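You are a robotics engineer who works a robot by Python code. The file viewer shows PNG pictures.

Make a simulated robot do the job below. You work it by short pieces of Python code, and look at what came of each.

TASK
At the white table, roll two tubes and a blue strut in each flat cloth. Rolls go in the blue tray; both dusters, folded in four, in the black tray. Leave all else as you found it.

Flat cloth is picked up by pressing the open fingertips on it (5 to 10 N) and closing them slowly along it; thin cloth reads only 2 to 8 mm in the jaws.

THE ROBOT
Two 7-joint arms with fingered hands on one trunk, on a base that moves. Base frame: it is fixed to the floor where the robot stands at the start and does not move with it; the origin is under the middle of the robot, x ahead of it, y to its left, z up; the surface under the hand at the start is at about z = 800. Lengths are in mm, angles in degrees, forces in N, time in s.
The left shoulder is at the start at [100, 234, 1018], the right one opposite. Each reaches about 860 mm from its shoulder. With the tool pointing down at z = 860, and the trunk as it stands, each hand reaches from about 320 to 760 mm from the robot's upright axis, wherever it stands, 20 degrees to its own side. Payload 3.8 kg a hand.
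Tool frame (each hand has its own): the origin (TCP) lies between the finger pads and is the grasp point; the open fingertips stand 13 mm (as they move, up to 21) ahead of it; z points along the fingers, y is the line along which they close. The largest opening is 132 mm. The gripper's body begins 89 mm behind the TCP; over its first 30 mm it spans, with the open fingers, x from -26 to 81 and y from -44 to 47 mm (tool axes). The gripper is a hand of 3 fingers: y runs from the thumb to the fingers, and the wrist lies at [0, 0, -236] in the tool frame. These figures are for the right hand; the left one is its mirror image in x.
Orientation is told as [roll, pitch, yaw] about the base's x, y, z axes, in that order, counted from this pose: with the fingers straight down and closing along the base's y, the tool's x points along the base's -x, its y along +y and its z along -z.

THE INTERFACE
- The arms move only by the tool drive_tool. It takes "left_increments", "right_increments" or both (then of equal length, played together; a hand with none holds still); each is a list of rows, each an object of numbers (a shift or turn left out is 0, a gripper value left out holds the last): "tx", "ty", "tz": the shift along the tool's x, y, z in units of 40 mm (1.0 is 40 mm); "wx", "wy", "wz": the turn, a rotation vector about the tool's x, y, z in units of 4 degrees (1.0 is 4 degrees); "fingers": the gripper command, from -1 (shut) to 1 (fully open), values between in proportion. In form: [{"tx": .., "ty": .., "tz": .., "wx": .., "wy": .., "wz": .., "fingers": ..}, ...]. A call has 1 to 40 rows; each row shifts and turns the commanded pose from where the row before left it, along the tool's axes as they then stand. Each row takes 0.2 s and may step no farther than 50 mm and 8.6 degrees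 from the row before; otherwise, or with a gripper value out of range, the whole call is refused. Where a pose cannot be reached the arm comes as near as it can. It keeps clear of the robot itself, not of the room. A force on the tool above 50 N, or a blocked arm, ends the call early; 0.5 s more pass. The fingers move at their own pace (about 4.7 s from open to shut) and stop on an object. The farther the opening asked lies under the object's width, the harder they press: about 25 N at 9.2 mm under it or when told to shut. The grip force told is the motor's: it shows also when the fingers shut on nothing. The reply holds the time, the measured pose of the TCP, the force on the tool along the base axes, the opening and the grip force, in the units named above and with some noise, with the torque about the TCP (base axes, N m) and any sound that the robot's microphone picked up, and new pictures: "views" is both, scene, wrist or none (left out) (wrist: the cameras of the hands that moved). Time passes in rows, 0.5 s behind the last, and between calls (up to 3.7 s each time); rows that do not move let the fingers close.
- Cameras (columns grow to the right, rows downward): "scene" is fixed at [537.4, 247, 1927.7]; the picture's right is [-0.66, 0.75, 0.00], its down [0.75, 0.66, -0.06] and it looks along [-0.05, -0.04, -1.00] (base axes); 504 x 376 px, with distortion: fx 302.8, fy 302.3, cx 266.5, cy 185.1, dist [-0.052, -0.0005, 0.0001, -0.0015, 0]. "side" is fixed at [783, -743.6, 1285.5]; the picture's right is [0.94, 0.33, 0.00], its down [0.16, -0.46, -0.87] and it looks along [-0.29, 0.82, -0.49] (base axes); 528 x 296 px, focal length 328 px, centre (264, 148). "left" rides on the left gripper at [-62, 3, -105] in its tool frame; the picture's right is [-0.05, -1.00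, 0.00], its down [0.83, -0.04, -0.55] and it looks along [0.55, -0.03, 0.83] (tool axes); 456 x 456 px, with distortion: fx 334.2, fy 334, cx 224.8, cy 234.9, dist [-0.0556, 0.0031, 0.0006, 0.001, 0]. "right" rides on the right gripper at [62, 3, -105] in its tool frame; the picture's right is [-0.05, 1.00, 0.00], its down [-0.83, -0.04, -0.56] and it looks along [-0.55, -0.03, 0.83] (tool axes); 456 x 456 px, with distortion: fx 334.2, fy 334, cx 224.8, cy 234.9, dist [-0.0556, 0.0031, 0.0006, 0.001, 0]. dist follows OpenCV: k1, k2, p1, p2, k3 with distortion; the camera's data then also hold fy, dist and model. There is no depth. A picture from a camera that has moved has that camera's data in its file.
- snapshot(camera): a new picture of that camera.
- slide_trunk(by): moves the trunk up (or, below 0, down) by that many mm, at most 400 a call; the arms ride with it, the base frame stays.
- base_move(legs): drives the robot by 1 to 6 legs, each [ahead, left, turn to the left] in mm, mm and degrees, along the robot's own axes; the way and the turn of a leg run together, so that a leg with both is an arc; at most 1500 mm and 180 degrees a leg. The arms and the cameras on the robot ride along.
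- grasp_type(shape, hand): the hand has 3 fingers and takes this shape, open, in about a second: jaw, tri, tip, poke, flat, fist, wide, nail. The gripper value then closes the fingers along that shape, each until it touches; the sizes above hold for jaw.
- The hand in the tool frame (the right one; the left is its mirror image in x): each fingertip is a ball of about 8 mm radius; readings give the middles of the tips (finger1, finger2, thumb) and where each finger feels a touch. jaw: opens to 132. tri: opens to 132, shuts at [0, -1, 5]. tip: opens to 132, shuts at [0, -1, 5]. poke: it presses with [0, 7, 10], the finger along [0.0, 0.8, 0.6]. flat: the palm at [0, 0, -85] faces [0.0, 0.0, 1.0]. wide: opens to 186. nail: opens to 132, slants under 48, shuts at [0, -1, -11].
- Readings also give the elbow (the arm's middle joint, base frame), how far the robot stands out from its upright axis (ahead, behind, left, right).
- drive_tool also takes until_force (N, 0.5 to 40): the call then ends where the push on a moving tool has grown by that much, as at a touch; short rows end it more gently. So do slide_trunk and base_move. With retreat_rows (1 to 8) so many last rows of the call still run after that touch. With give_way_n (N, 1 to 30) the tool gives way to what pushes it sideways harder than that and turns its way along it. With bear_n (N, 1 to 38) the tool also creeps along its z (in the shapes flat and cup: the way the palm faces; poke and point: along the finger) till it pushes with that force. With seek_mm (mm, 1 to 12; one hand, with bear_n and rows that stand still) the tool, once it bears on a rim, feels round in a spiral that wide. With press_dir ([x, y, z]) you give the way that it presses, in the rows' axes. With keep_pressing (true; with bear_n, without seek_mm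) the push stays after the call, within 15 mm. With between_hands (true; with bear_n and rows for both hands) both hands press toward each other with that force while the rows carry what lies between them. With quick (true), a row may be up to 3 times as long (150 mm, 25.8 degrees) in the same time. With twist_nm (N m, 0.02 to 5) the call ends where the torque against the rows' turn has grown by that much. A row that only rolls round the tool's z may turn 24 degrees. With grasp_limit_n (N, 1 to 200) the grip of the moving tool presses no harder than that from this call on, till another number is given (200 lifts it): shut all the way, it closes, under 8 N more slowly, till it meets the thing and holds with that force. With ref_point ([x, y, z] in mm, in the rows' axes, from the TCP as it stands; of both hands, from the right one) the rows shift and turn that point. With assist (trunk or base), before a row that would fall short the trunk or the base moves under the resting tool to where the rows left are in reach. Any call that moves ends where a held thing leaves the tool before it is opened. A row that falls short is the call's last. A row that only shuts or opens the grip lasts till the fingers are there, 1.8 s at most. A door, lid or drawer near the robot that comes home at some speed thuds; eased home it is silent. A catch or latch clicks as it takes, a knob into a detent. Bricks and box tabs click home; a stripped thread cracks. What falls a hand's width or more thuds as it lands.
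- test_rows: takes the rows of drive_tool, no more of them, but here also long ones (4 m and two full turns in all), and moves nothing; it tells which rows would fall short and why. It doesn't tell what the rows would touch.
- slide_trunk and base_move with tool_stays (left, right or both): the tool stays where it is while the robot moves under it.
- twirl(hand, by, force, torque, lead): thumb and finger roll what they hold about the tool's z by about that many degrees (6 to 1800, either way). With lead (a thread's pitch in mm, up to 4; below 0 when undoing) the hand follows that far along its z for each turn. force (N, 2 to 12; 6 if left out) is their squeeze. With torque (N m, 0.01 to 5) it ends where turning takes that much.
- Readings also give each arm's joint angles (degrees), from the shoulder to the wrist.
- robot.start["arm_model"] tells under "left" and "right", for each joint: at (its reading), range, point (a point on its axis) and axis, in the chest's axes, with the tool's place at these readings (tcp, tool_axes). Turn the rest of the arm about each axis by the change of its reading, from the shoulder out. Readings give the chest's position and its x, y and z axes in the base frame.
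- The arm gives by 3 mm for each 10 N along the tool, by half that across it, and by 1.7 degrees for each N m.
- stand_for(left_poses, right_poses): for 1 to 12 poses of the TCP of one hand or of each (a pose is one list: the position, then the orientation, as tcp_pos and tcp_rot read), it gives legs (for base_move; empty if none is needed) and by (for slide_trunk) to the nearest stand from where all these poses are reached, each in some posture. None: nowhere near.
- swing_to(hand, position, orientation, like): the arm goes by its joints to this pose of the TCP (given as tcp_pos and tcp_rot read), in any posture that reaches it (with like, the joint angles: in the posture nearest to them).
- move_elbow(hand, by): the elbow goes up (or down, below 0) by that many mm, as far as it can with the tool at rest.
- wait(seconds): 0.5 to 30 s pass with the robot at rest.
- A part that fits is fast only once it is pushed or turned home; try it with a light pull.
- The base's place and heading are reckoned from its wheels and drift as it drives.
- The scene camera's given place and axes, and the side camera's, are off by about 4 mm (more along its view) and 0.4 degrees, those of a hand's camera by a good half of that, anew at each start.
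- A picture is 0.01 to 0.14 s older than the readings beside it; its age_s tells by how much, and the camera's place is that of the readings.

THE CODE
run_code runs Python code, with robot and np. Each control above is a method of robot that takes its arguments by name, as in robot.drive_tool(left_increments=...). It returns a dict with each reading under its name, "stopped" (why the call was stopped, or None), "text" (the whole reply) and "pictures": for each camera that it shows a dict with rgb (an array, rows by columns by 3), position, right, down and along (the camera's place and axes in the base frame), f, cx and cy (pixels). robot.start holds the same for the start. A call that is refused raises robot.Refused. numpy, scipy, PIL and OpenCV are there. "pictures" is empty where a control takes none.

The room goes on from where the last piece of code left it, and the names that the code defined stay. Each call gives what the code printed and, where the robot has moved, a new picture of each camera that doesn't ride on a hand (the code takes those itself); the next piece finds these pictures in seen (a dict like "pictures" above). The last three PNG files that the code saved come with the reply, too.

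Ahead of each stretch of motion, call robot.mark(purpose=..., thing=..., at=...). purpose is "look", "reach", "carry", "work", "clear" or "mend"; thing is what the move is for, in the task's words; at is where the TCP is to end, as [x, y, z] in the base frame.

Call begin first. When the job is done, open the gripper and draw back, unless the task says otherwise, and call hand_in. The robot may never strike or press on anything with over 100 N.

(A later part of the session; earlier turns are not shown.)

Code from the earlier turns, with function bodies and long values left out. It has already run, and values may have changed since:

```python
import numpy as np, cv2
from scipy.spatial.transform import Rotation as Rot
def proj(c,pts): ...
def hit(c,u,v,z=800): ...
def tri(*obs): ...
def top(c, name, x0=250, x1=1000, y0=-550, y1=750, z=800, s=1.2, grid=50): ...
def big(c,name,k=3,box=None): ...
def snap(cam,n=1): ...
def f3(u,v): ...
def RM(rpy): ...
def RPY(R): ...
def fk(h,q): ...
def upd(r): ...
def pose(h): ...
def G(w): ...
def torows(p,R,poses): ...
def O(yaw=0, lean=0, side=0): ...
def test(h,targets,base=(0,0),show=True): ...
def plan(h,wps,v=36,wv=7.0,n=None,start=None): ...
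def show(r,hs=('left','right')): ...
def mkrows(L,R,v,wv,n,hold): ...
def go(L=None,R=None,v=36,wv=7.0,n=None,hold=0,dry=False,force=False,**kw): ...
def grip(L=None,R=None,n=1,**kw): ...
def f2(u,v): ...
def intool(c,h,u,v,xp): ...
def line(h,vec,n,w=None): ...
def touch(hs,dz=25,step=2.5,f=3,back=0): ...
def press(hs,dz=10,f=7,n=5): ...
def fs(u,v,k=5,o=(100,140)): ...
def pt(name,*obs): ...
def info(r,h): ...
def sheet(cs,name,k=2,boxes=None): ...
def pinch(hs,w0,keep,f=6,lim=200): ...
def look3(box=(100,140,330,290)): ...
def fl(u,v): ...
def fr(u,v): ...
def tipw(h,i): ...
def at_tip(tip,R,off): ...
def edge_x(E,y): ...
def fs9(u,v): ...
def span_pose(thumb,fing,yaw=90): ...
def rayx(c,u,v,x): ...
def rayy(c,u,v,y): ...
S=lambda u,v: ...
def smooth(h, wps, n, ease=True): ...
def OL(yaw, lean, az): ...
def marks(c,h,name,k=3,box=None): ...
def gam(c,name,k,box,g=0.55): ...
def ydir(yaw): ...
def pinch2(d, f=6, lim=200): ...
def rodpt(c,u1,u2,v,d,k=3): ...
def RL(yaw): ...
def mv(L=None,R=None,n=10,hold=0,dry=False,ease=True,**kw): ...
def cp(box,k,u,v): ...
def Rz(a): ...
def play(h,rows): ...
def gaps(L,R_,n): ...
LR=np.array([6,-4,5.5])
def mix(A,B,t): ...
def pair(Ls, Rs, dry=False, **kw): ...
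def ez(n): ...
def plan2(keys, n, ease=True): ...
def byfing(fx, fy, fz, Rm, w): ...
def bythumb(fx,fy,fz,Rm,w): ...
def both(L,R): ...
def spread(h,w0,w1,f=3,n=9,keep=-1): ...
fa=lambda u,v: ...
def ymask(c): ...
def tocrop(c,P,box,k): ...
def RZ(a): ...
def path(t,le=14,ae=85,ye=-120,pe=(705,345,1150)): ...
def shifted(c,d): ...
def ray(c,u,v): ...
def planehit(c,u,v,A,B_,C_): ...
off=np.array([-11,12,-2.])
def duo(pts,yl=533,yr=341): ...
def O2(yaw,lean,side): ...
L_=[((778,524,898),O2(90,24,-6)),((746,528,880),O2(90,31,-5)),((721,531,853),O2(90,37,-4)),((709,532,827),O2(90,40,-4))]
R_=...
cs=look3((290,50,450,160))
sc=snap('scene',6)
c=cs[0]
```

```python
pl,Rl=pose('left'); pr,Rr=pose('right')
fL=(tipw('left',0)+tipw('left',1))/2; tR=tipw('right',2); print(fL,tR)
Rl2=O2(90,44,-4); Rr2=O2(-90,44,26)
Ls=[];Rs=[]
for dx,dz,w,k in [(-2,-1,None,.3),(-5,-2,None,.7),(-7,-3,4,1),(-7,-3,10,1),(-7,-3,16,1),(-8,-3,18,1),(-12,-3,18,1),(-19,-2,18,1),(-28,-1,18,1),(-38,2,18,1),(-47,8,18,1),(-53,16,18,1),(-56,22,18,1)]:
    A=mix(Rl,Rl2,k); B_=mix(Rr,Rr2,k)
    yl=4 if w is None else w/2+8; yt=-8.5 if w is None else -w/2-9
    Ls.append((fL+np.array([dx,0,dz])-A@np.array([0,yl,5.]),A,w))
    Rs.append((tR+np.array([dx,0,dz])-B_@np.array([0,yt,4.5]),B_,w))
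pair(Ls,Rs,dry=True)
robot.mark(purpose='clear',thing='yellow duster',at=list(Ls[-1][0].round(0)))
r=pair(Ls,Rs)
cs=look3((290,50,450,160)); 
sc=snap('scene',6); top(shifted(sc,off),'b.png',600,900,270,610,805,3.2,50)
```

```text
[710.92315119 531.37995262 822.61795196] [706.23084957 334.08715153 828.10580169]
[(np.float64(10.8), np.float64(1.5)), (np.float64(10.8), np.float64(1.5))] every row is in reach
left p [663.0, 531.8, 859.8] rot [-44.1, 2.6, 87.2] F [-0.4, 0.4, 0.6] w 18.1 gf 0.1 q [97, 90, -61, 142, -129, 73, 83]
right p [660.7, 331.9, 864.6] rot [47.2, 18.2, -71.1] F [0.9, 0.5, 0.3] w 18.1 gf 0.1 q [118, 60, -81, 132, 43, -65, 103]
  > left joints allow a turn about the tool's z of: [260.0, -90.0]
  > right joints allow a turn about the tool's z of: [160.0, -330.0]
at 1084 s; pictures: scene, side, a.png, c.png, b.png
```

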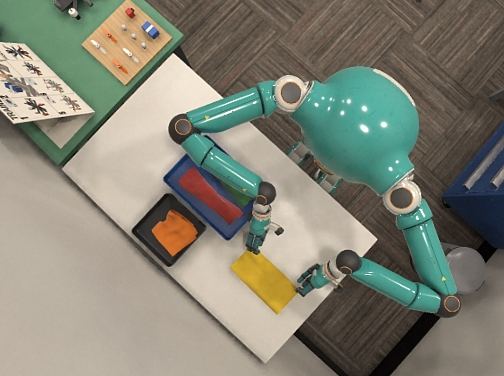

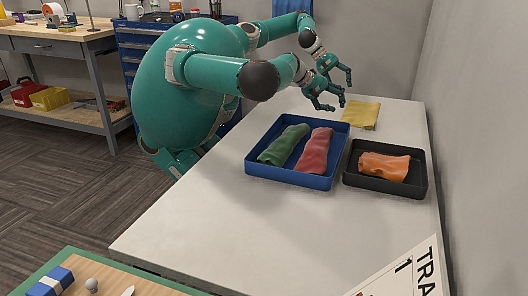

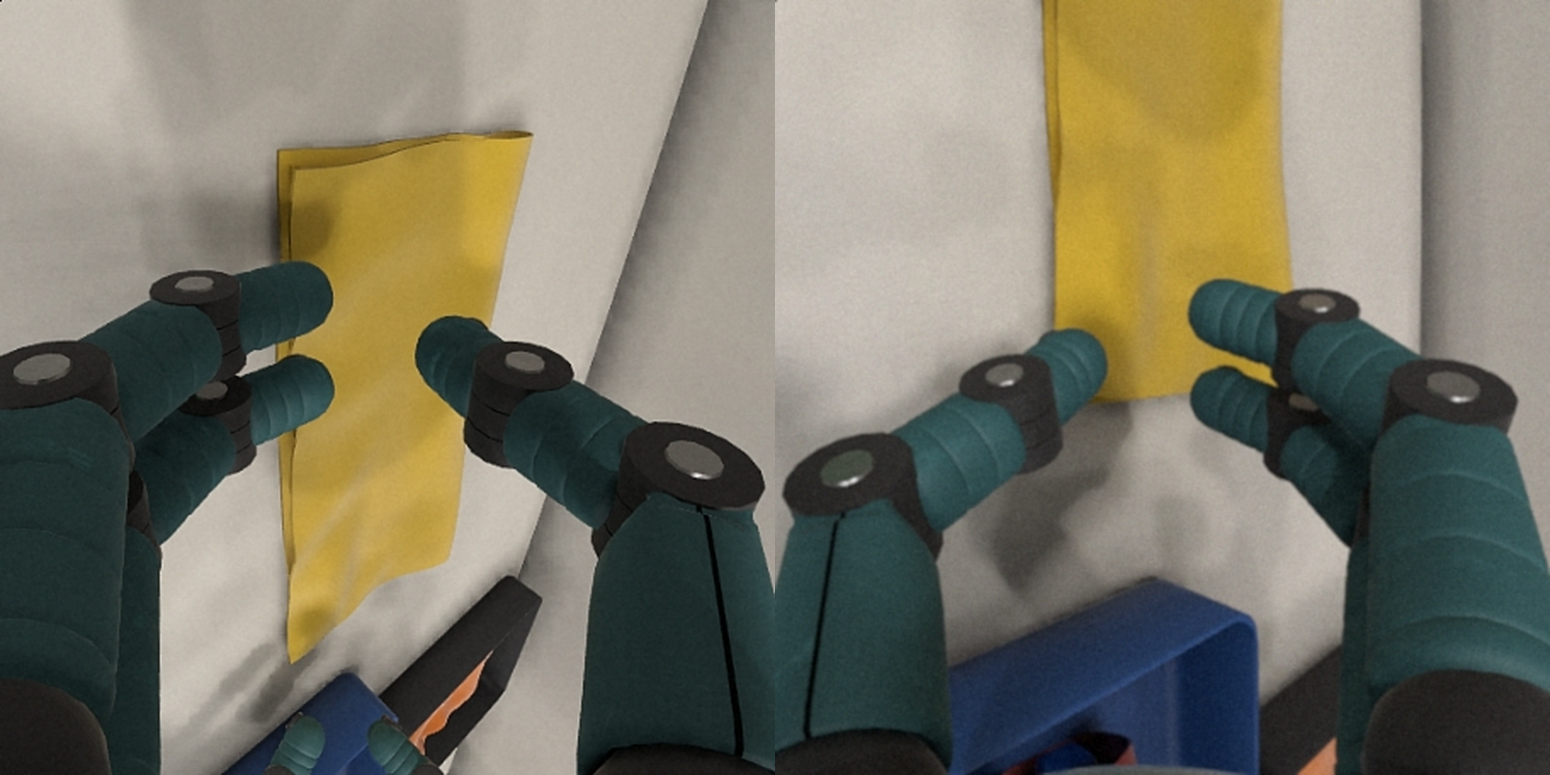

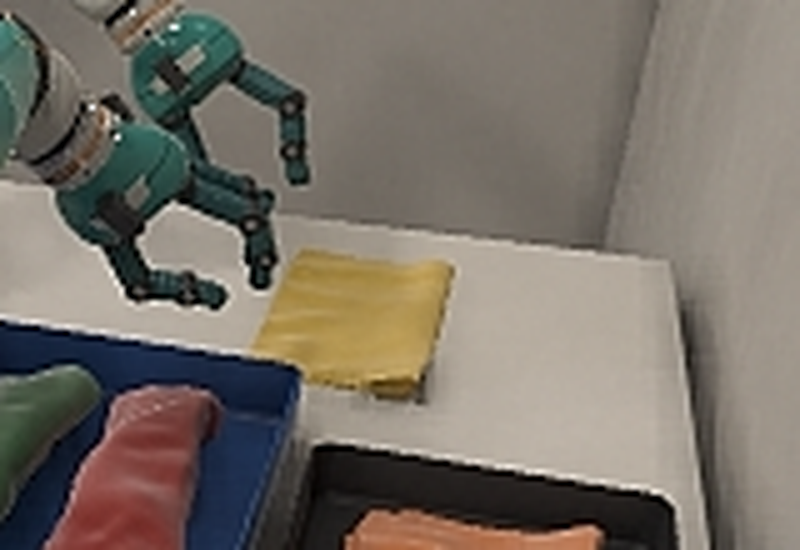

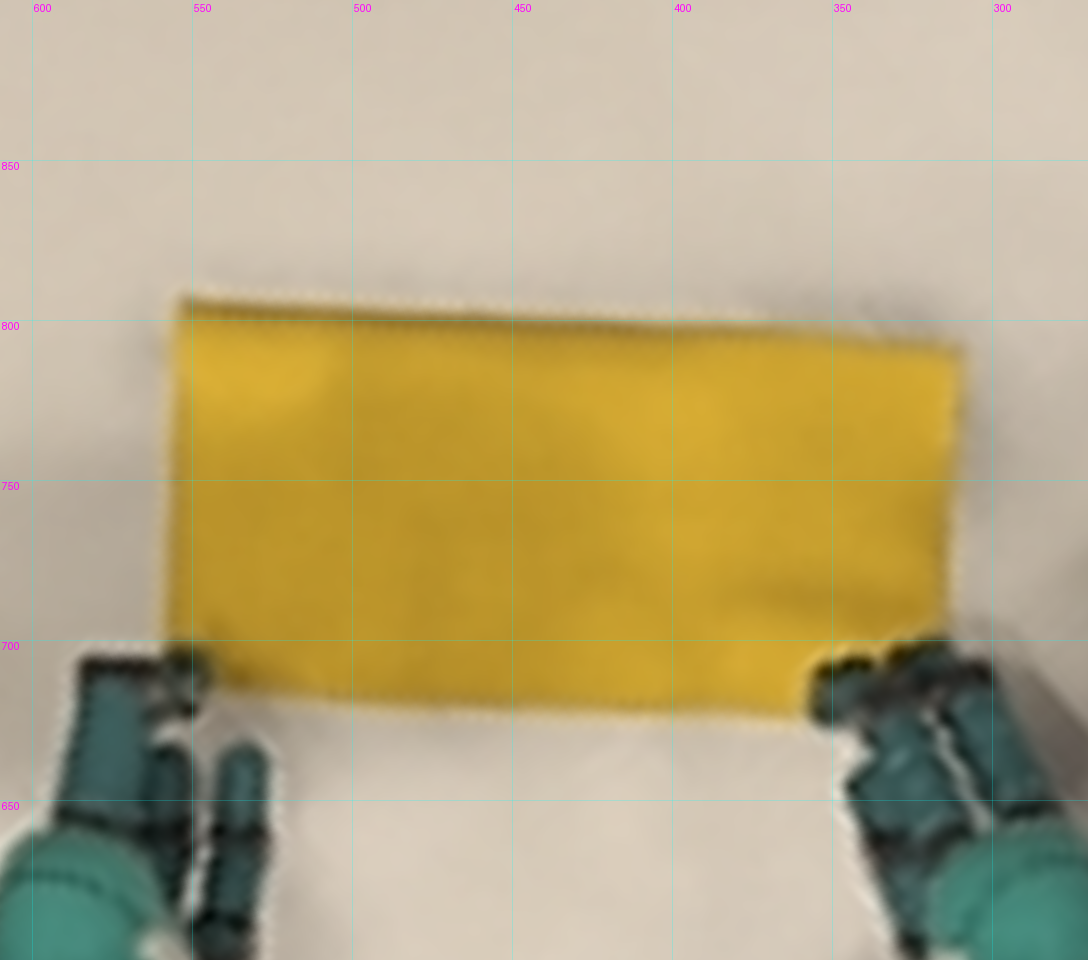

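```python
for le in (0,2,4,6): print(le,test('right',[((700,380,885),O(-45,22,12)),((739,431,845),O(-3,le,1.5)),((739,431,812),O(-3,le,1.5))],base=(140.4,313.2)))
```

```text
0 every row is in reach
2 every row is in reach
4 every row is in reach
6 every row is in reach
at 1084 s; pictures: scene, side
```

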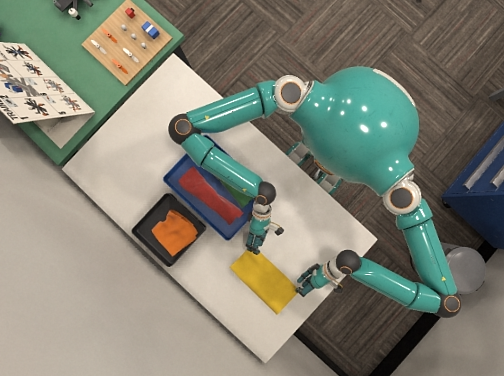

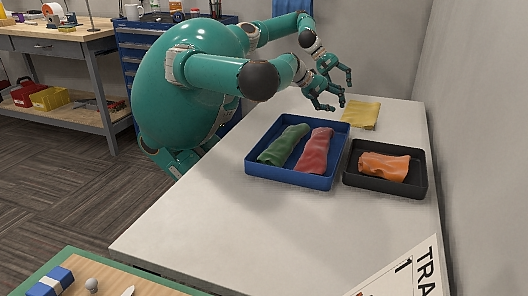

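```python
robot.mark(purpose='reach',thing='yellow duster',at=[739,431,838])
kw=dict(L=[((645,600,900),O(90,22,-8),24),((640,650,915),O(88,6,-10),28)],R=[((698,378,880),O(-48,22,14),28),((733,423,862),O(-10,4,3),34),((739,431,838),O(-3,0,1.5),34)],n=16)
mv(**kw,dry=True)
r=mv(**kw,hold=2)
cs=look3((290,50,450,160)); 
top(cs[1],'b.png',650,850,290,580,807,4,20); print(tipw('right',0),tipw('right',1),tipw('right',2))
```

```text
16 [(10.3, 3.0), (12.5, 7.1)] every row is in reach
left p [640.2, 650.0, 914.7] rot [-6.3, 10.1, 88.1] F [-0.2, 0.0, 1.0] w 27.5 gf 0.1 q [108, 99, -59, 106, -70, 88, 35]
right p [739.3, 431.2, 838.1] rot [1.6, 0.3, -3.1] F [0.5, 0.3, -0.3] w 32.3 gf 0.0 q [132, 13, -83, 38, 102, -90, -32]
  > left joints allow a turn about the tool's z of: [210.0, -130.0]
  > right joints allow a turn about the tool's z of: [210.0, -140.0]
[727.96855751 457.30306977 833.07524532] [752.43311384 455.97252425 833.14688349] [737.8427904  404.907022   831.76234681]
at 1088 s; pictures: scene, side, a.png, c.png, b.png
```

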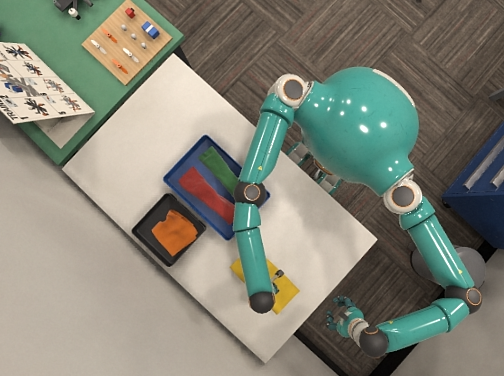

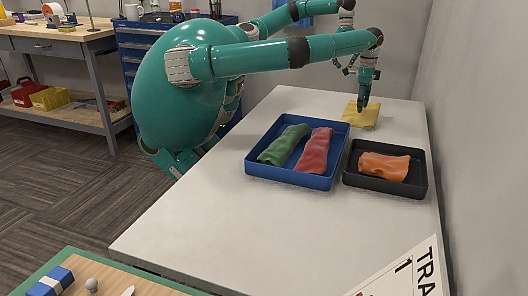

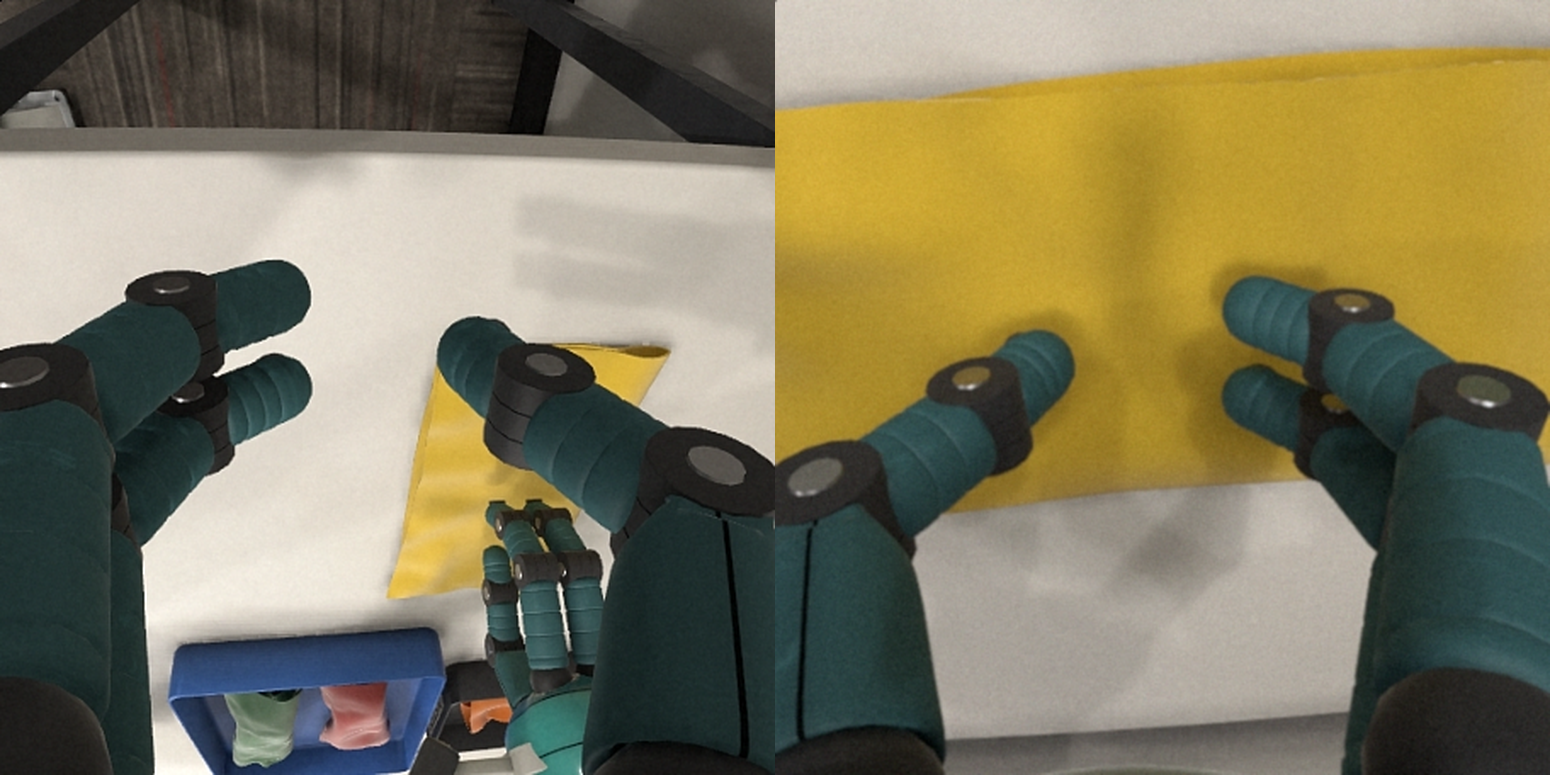

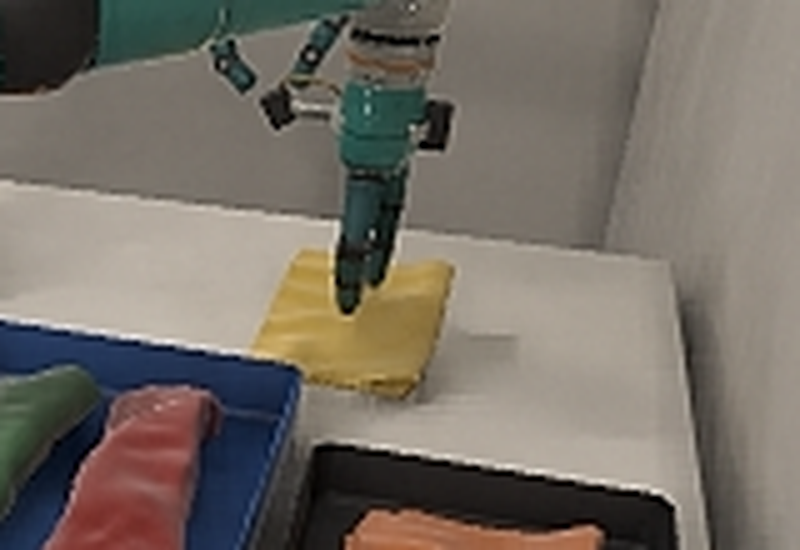

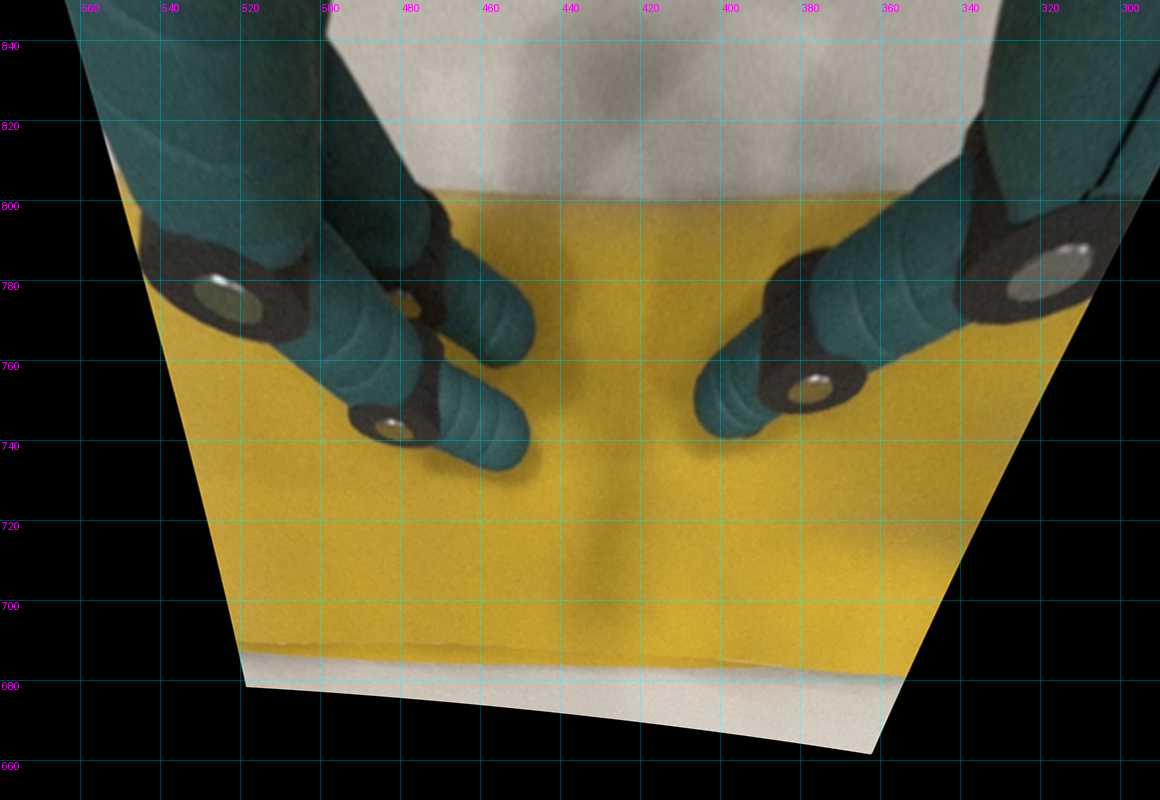

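```python
sc=snap('scene',8); scR=shifted(sc,off+LR); top(scR,'b.png',640,860,280,580,809,4,20)
c=shifted(cs[0],LR); b3=(210,180,410,370); gam(cs[0],'a.png',5,b3,0.8)
for i in range(3): print(tocrop(c,tipw('right',i),b3,5))
for nm,(u,v) in dict(nearR=(388,598),farL=(668,350),midL=(560,344),midR=(480,587)).items(): print(nm,hit(c,*fl(u,v),808).round(0))
```

```text
(np.float64(417.0), np.float64(616.0))
(np.float64(537.0), np.float64(612.0))
(np.float64(416.0), np.float64(746.0))
nearR [674. 316. 808.]
farL [804. 555. 808.]
midL [746. 561. 808.]
midR [745. 322. 808.]
at 1088 s; pictures: b.png, a.png
```

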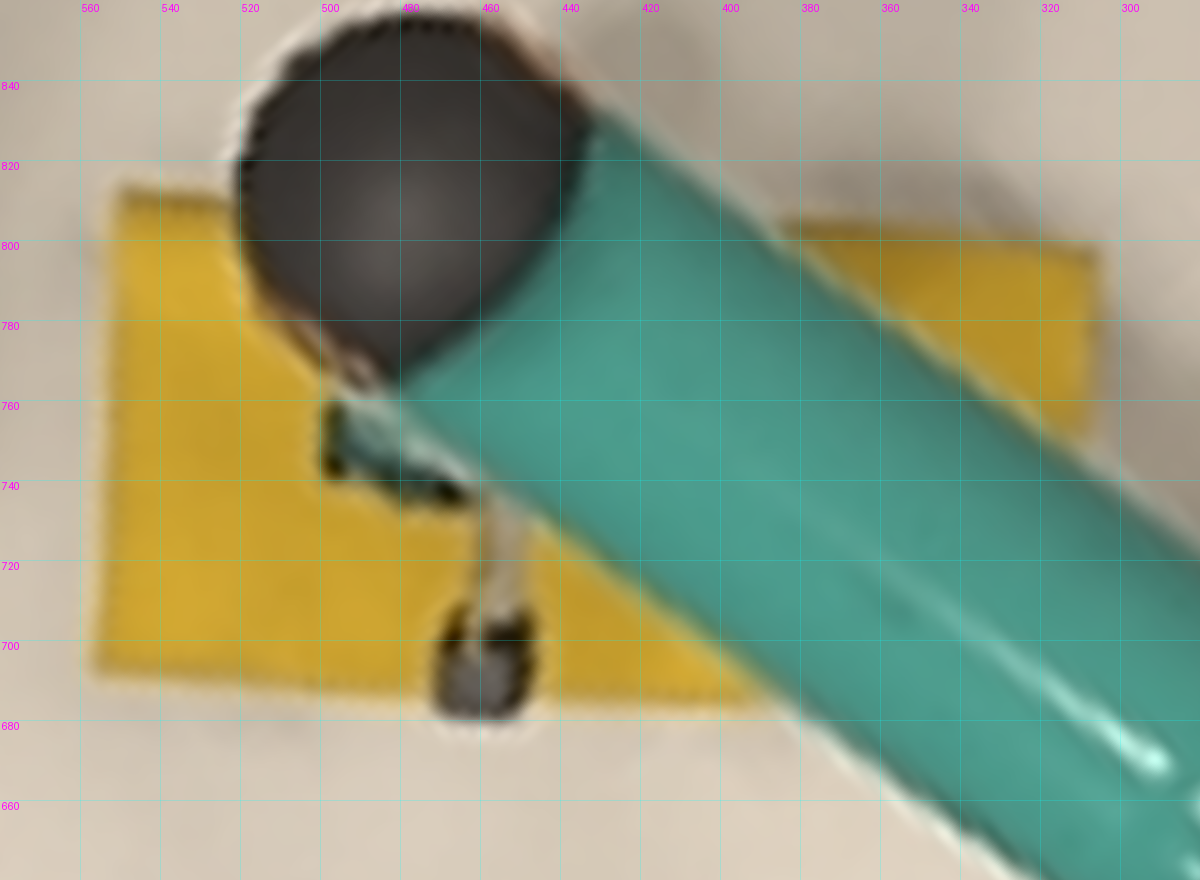

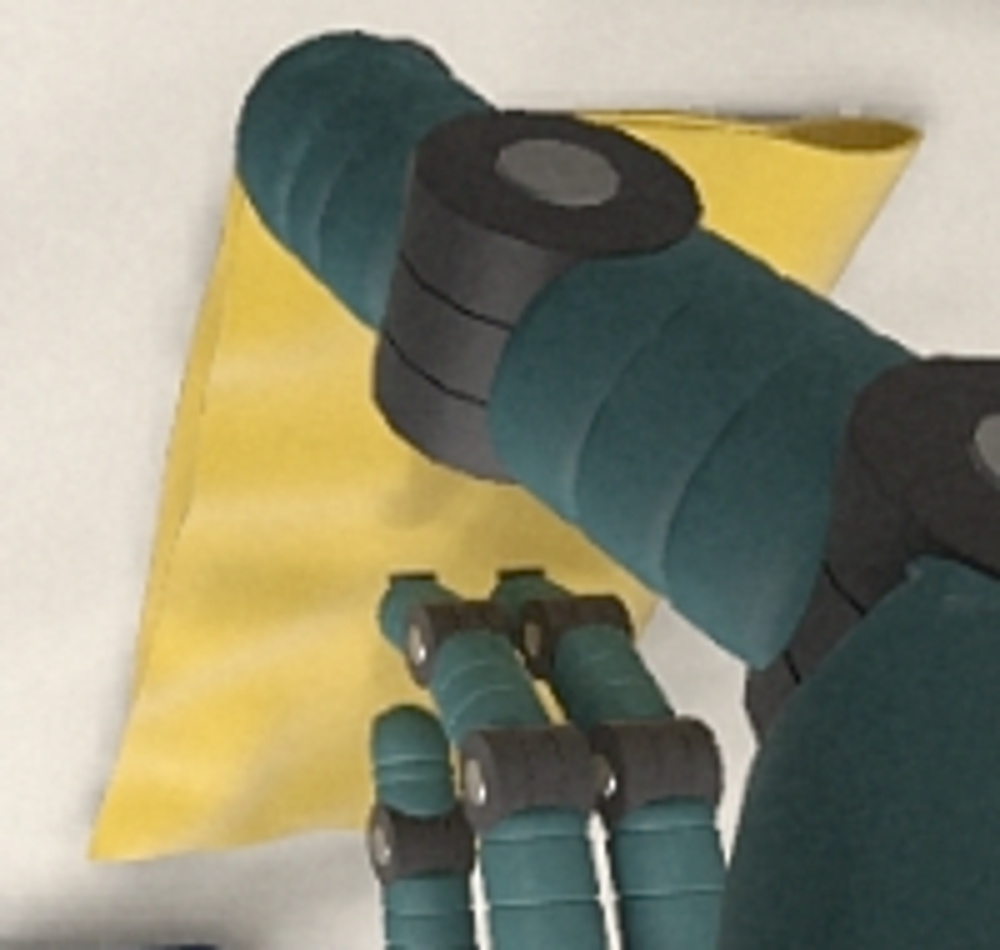

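```python
robot.mark(purpose='work',thing='yellow duster',at=[739,433,818])
r=mv(R=[((739,433,826),O(-3,0,1.5),34)],n=3)
r=press(['right'],dz=7,f=6,n=5)
r=pinch(['right'],34,0,f=6)
cs=look3((290,50,450,160))
```

```text
right p [738.7, 432.1, 826.6] rot [1.2, -0.1, -2.6] F [0.3, 0.3, -0.2] w 32.3 gf 0.1 q [131, 12, -83, 39, 102, -89, -32]
  > right joints allow a turn about the tool's z of: [210.0, -140.0]
right p [738.4, 432.4, 819.0] rot [1.2, -0.3, -2.7] F [0.3, -0.2, 7.1] w 34.6 gf 0.1 q [130, 12, -83, 39, 101, -88, -32]
  > right joints allow a turn about the tool's z of: [200.0, -140.0]
None
right p [738.3, 433.3, 820.0] rot [1.4, -0.2, -2.7] F [-0.1, -0.1, 6.6] w 0.0 gf 24.8 q [130, 12, -83, 39, 101, -88, -32]
  > right joints allow a turn about the tool's z of: [200.0, -140.0]
   tips [[11.7, 6.5, 5.8], [-12.3, 6.1, 6.4], [-0.1, -9.7, 3.7]] touch None t 1094.8
at 1095 s; pictures: scene, side, a.png, c.png
```

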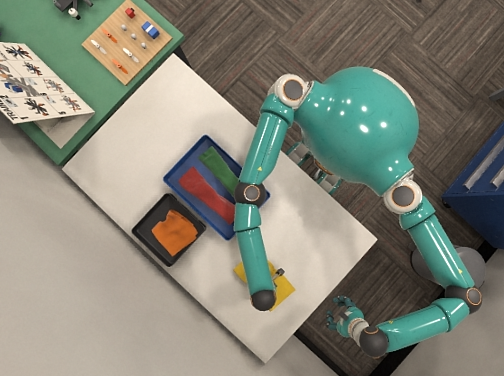

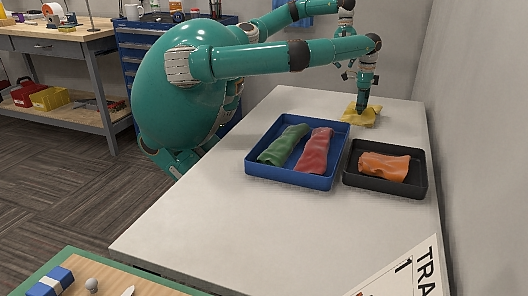

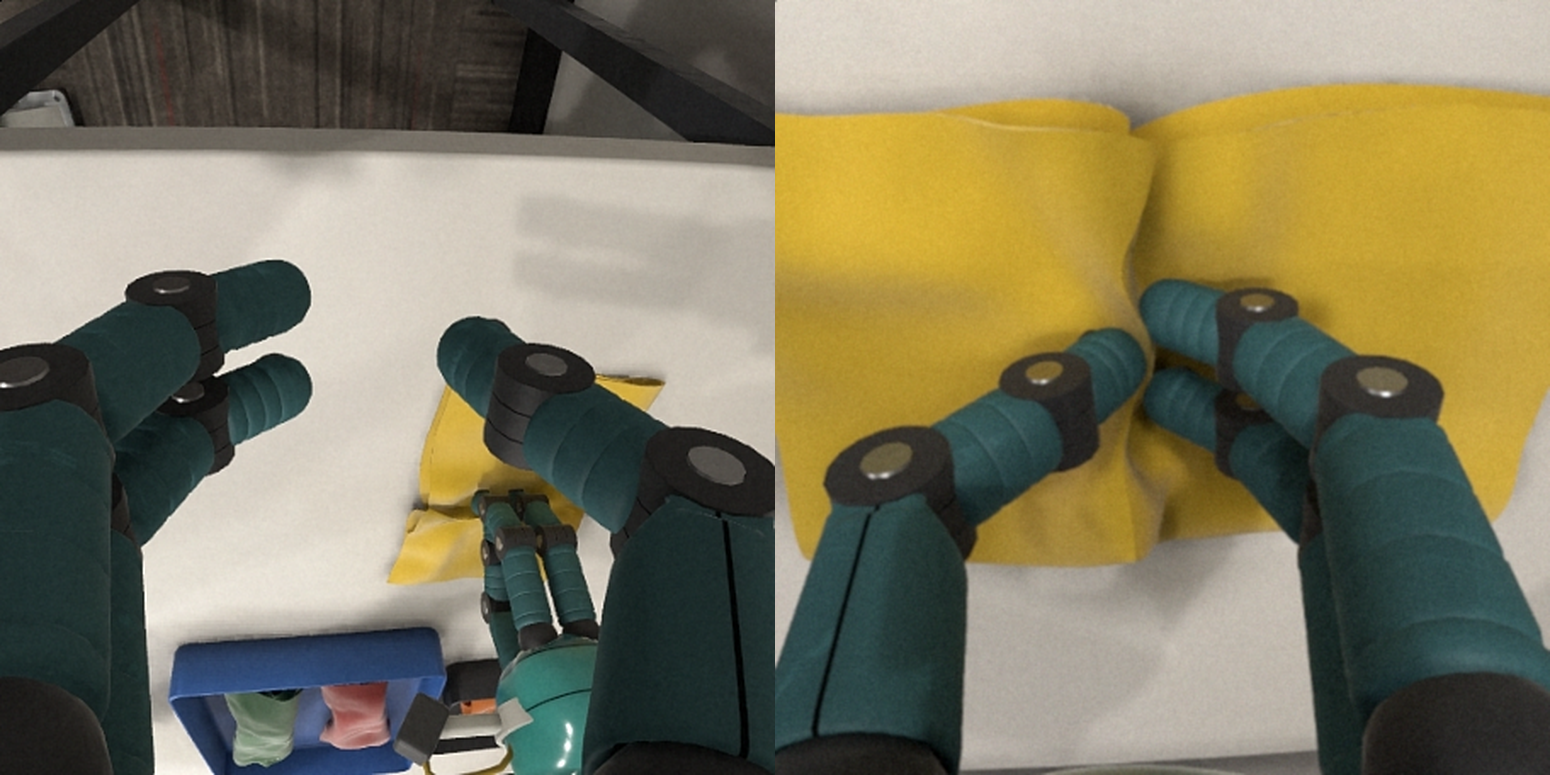

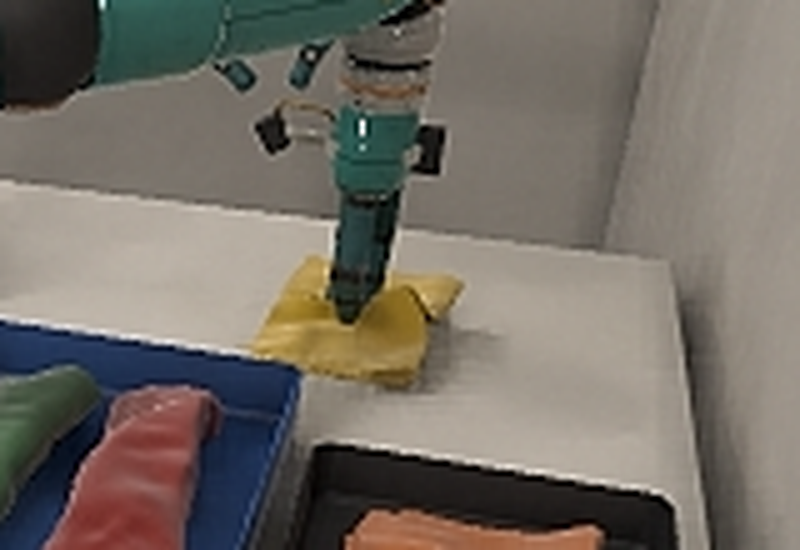

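```python
robot.mark(purpose='work',thing='yellow duster',at=[740,410,950])
wp=[((738,433,860),O(-3,1,1.5)),((738,430,910),O(-3,3,2)),((740,410,950),O(-3,5,3))]
mv(R=wp,n=18,dry=True)
r=mv(R=wp,n=18,hold=3); print(r['stopped'],r['right_fingertips'])
cs=look3((290,50,450,160)); gam(snap('side',8),'b.png',14,(335,55,395,135),0.7)
```

```text
18 [(9.5, 0.4)] every row is in reach
right p [741.0, 409.1, 946.6] rot [3.2, -4.8, -3.4] F [0.2, 0.5, -0.7] w 0.0 gf 24.7 q [140, 21, -79, 47, 102, -95, -29]
  > right joints allow a turn about the tool's z of: [200.0, -140.0]
None [[11.7, 6.5, 5.8], [-12.3, 6.1, 6.4], [-0.1, -9.7, 3.7]]
at 1099 s; pictures: scene, side, a.png, c.png, b.png
```

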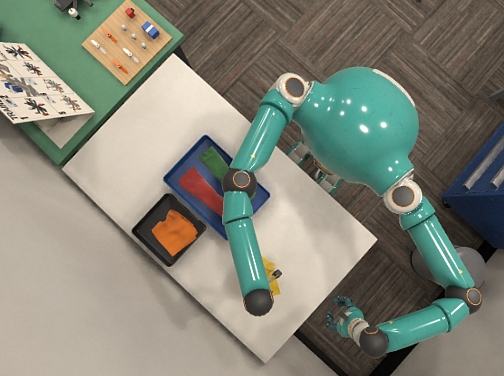

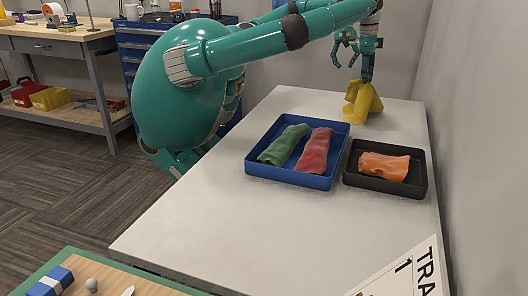

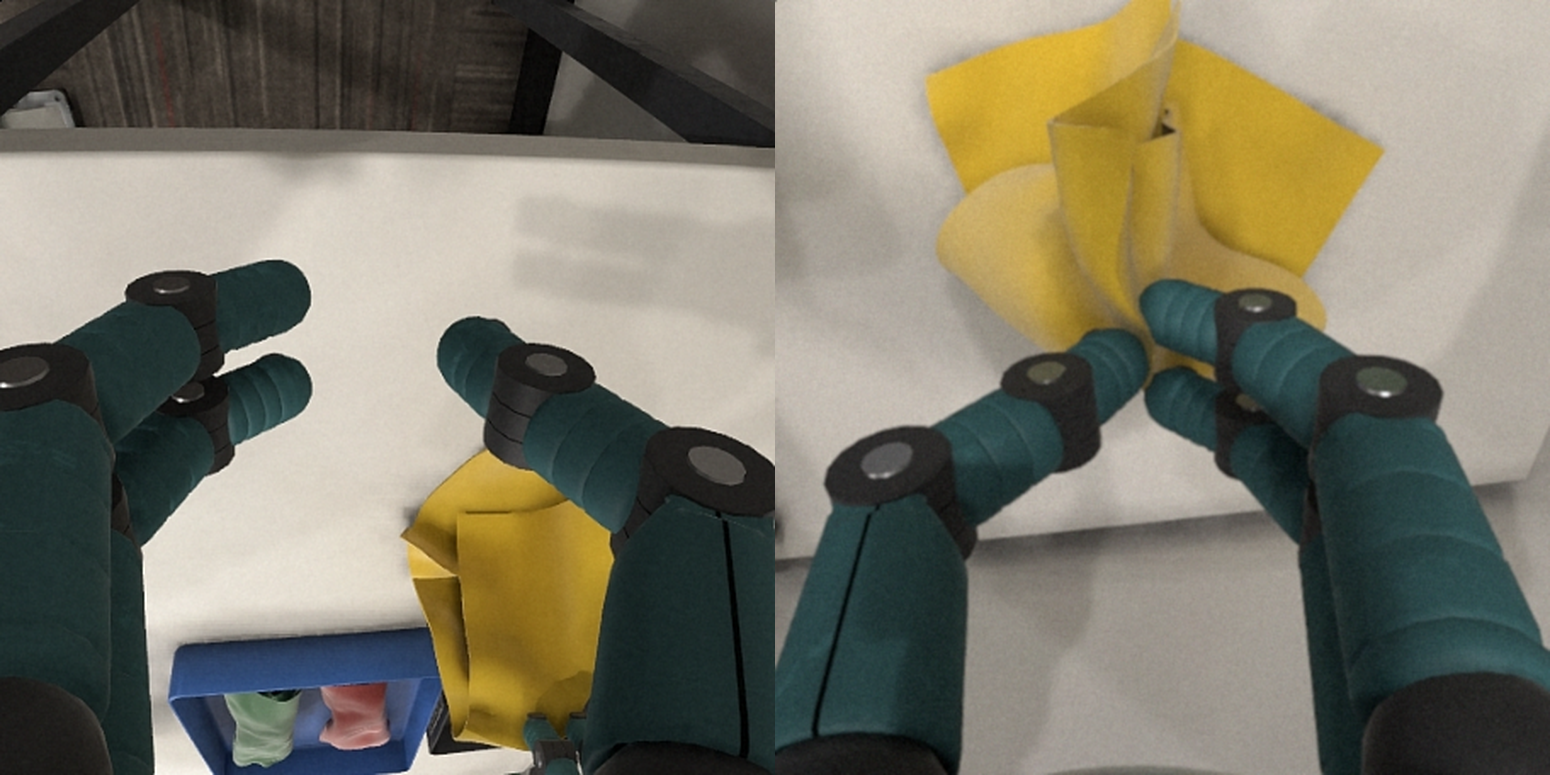

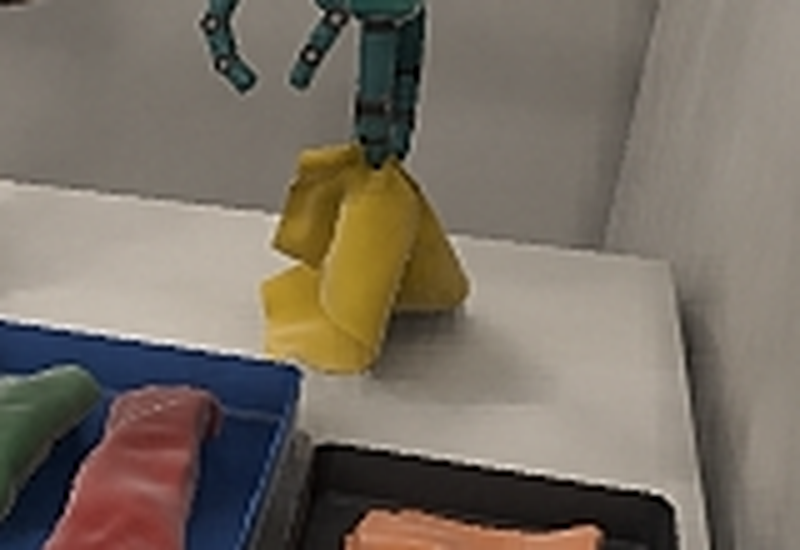

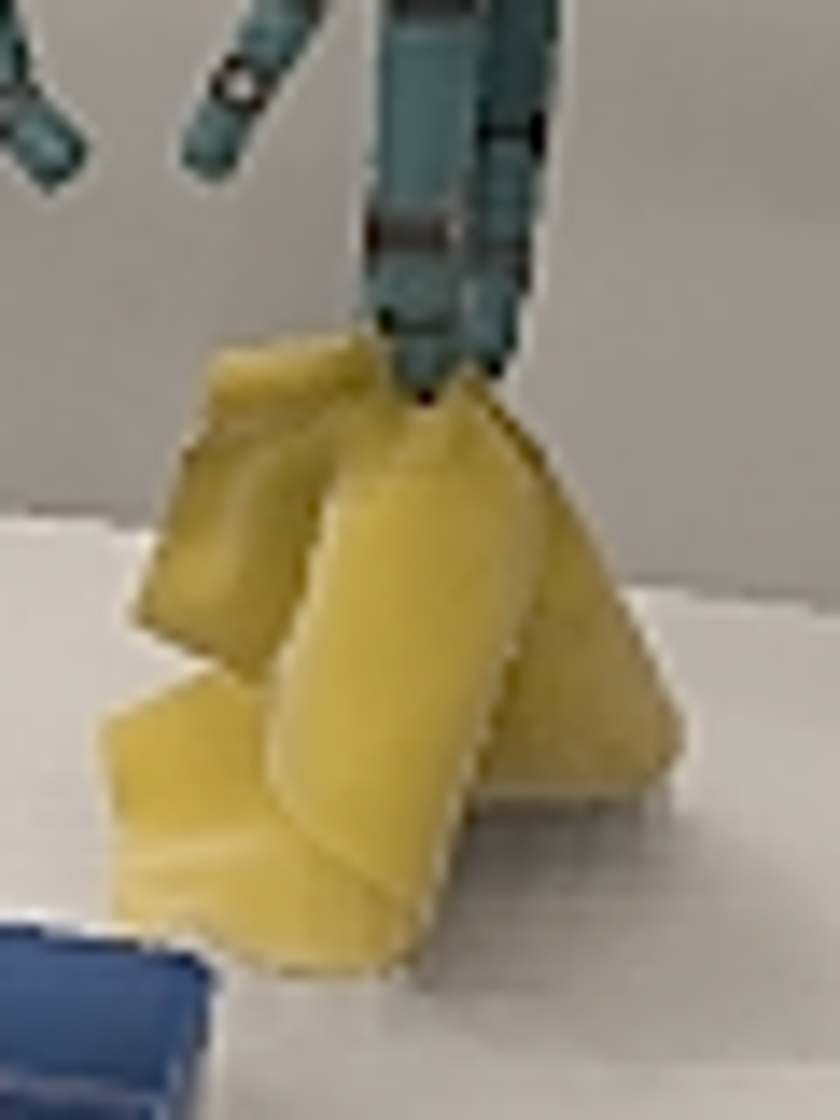

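```python
s=snap('side',8); sL=shifted(s,off); rL=shifted(cs[1],-LR); cA=cs[0]
bs=(335,55,395,135)
pt('K2 side',(cA,*fl(413,578)),(sL,*cp(bs,14,138,620)))
pt('K2 right',(cA,*fl(413,578)),(rL,*fr(1176,2)))
pt('K1 right',(cA,*fl(457,514)),(rL,*fr(1166,106)))
pt('M1',(cA,*fl(452,742)),(rL,*fr(1052,122)))
pt('M2',(cA,*fl(465,735)),(rL,*fr(1175,135)))
print('lowL',hit(rL,*fr(1383,152),800),'lowR',hit(rL,*fr(927,78),800))
gam(cs[1],'a.png',5,(130,0,330,200),0.8); gam(cA,'b.png',5,(220,250,380,450),0.8)
r=upd(robot.wait(seconds=0.5)); print(r['right_fingertips'])
```

```text
K2 side [671.2 440.7 851.5] [0.1 0.1]
K2 right [673.6 429.5 845.6] [0.9 0.9]
K1 right [709.1 426.1 801.6] [1.4 1.4]
M1 [685.6 398.6 925.3] [0.8 0.8]
M2 [689.4 420.7 928.3] [1.4 1.4]
lowL [738.3063642  514.28867808 800.        ] lowR [689.4778778  339.10504347 800.        ]
[[11.7, 6.5, 5.8], [-12.3, 6.1, 6.4], [-0.1, -9.7, 3.7]]
at 1100 s; pictures: scene, side, a.png, b.png
```

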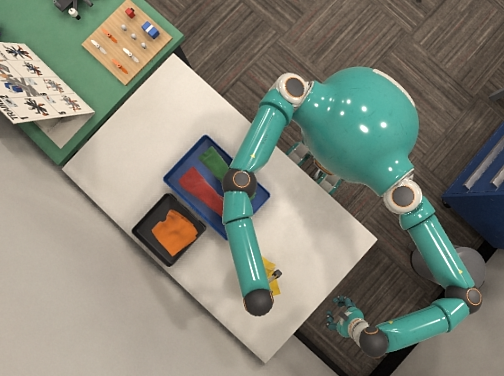

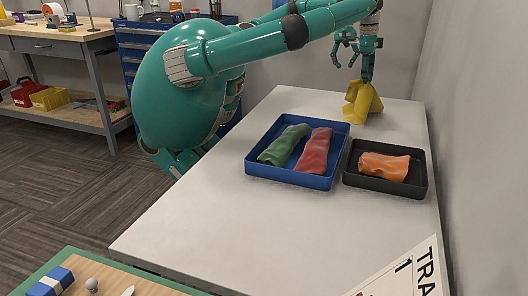

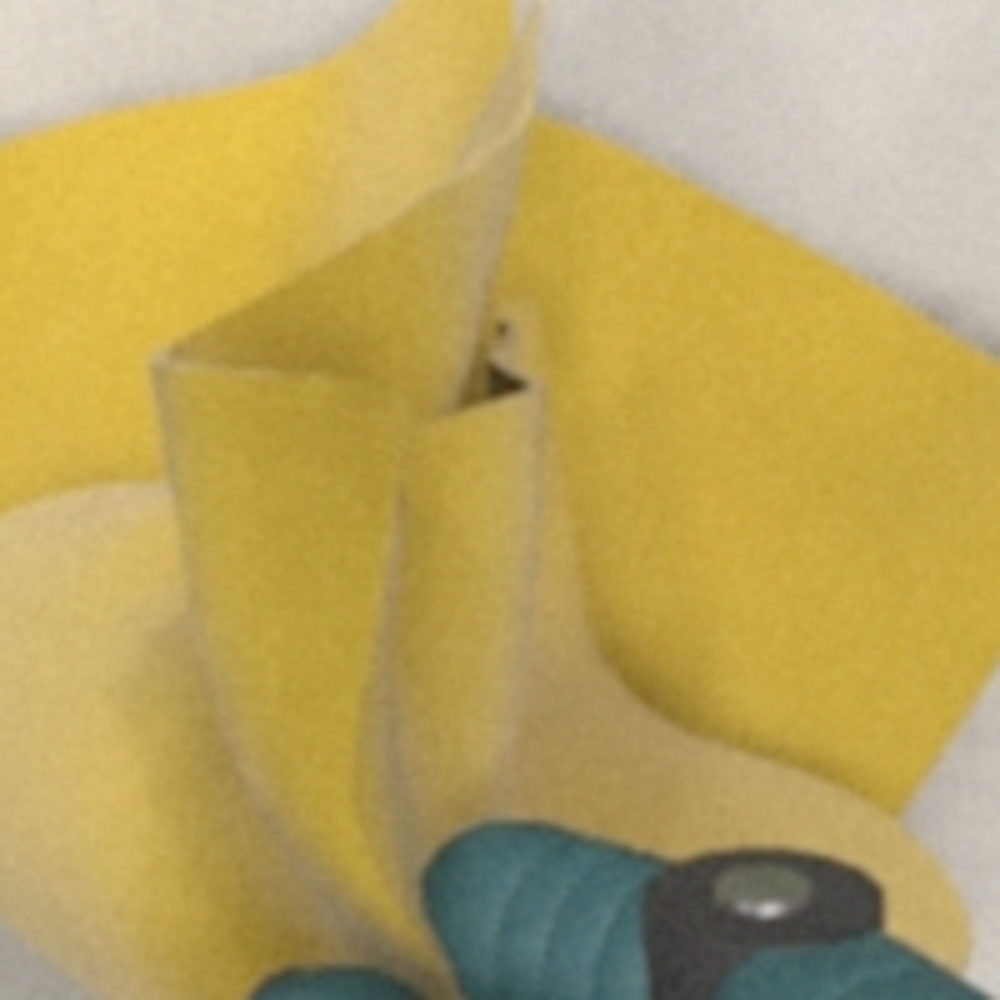

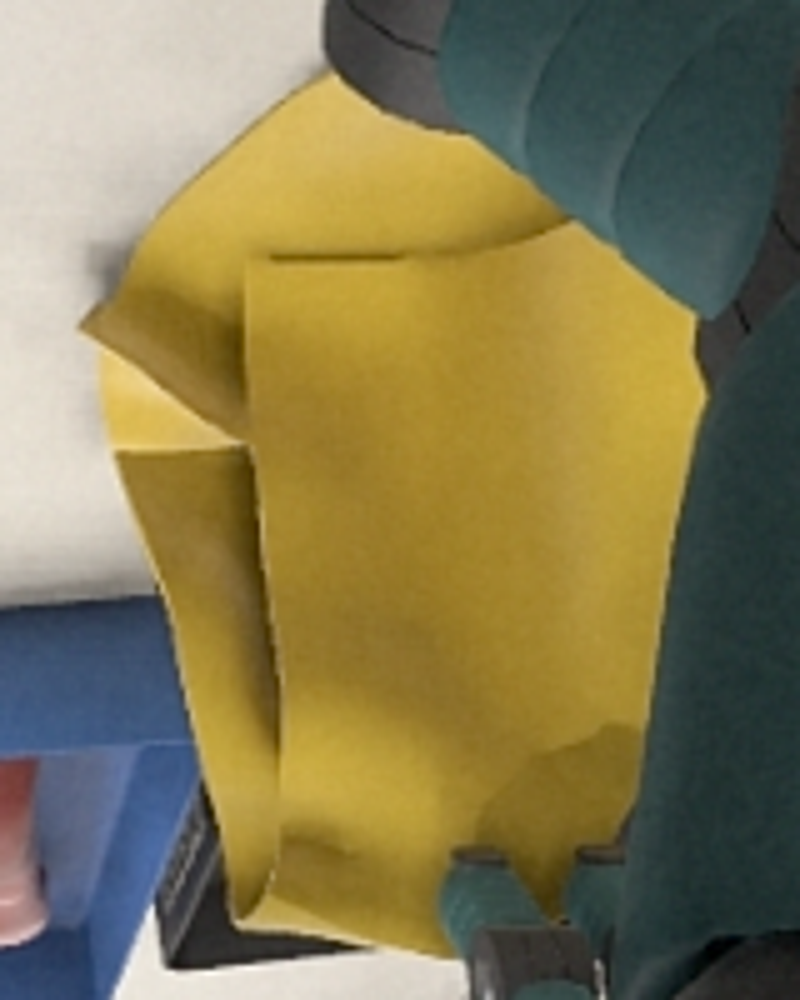

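```python
b4=(220,250,380,450); So=np.array(sL['position'])
def sp(u,v): return So+1200*ray(sL,*cp(bs,14,u,v))
for uv in [(117,452),(180,449),(245,447)]: print('side edge',planehit(cA,*cp(b4,5,*uv),So,sp(138,622),sp(250,678)).round(1))
Ro=np.array(rL['position']); b5=(130,0,330,200)
def rp(u,v): return Ro+200*ray(rL,*cp(b5,5,u,v))
for uv,(a,b) in [((135,520),((540,0),(530,110))),((165,600),((540,0),(530,110))),((165,600),((530,110),(400,210))),((190,740),((530,110),(165,355))),((215,830),((530,110),(165,355))),((235,920),((530,110),(165,355)))]:
    print('top edge',uv,planehit(cA,*cp(b4,5,*uv),Ro,rp(*a),rp(*b)).round(1))
for y in (420,430,440,450): print('Q',rayy(cA,*cp(b4,5,246,262),y).round(0),'Qedge',rayy(cA,*cp(b4,5,262,540),y).round(0),'P',rayy(cA,*cp(b4,5,117,452),y).round(0))
print(cA['position'],Ro)
```

```text
side edge [671.4 439.9 851.3]
side edge [684.6 434.  848.6]
side edge [698.9 427.4 845.7]
top edge (135, 520) [674.5 429.1 860. ]
top edge (165, 600) [678.1 427.  875.2]
top edge (165, 600) [677.3 431.8 877.2]
top edge (190, 740) [679.4 421.6 898.9]
top edge (215, 830) [683.4 409.2 910.7]
top edge (235, 920) [685.9 399.7 923.3]
Q [710. 420. 797.] Qedge [700. 420. 862.] P [674. 420. 841.]
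Q [707. 430. 804.] Qedge [698. 430. 866.] P [673. 430. 846.]
Q [704. 440. 811.] Qedge [696. 440. 871.] P [671. 440. 851.]
Q [702. 450. 817.] Qedge [693. 450. 876.] P [670. 450. 857.]
[ 628.  730. 1005.] [ 664.   414.1 1039.2]
at 1100 s; pictures: none, as the robot has not moved
```

```python
Rg=RZ(64)@O(90,0,-70)
wp=[((632,560,908),RZ(22)@O(90,0,-40),24),((632,475,888),RZ(50)@O(90,0,-64),22),bythumb(660,446,873,Rg,22)]
print(wp[-1][0]); mv(L=wp,n=16,dry=True)
print(test('left',[w[:2] for w in wp]+[bythumb(697,424,871,Rg,22)[:2]],base=(140.4,313.2)))
```

```text
[647.85421653 429.6718556  874.36808057]
16 [(16.5, 7.0)] left hand would fall short: row 14 (row 14: joint 2, 4 at its end (1 is at the shoulder); short by 7.0 mm and 2.0 degrees; another posture of the arm reaches the last pose; with assist the robot looks for a place from which the rows are in reach)
left fingertips at the last pose, as now bent (base frame): [[638.0, 410.0, 861.0], [646.0, 406.0, 883.0], [661.0, 449.0, 873.0]]
left hand would fall short: row 2, 3 (row 2: joint 4 at its end (1 is at the shoulder); short by 5.0 mm and 2.0 degrees; another posture of the arm reaches the last pose; with assist the robot looks for a place from which the rows are in reach)
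at 1100 s; pictures: scene, side
```

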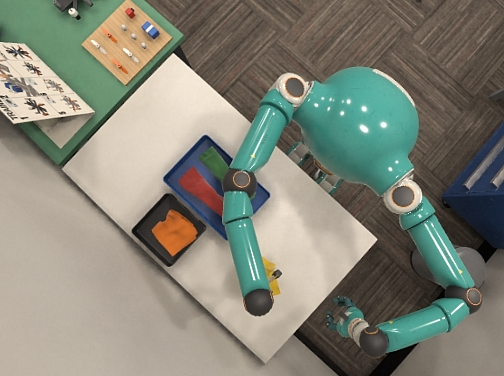

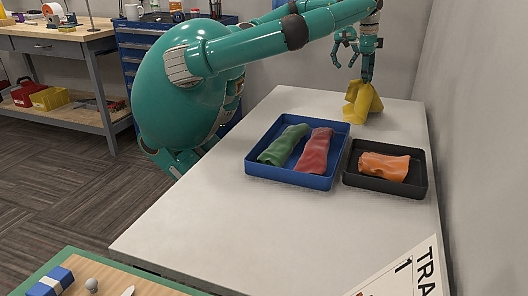

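```python
for a,sd in ((58,-66),(54,-64),(50,-64),(46,-62)):
    Rg=RZ(a)@O(90,0,-sd*-1)
    wp=[((640,560,908),RZ(a*.3)@O(90,0,-36),24),((640,480,888),RZ(a*.75)@O(90,0,sd+6),22),bythumb(664,450,874,Rg,22)]
    print(a,sd,test('left',[w[:2] for w in wp]+[bythumb(695,426,871,Rg,22)[:2]],base=(140.4,313.2)))
```

```text
58 -66 left hand would fall short: row 3 (row 3: joint 4 at its end (1 is at the shoulder); short by 21.0 mm and 7.0 degrees; another posture of the arm reaches the last pose; with assist the robot looks for a place from which the rows are in reach)
54 -64 every row is in reach
50 -64 every row is in reach
46 -62 every row is in reach
at 1100 s; pictures: scene, side
```

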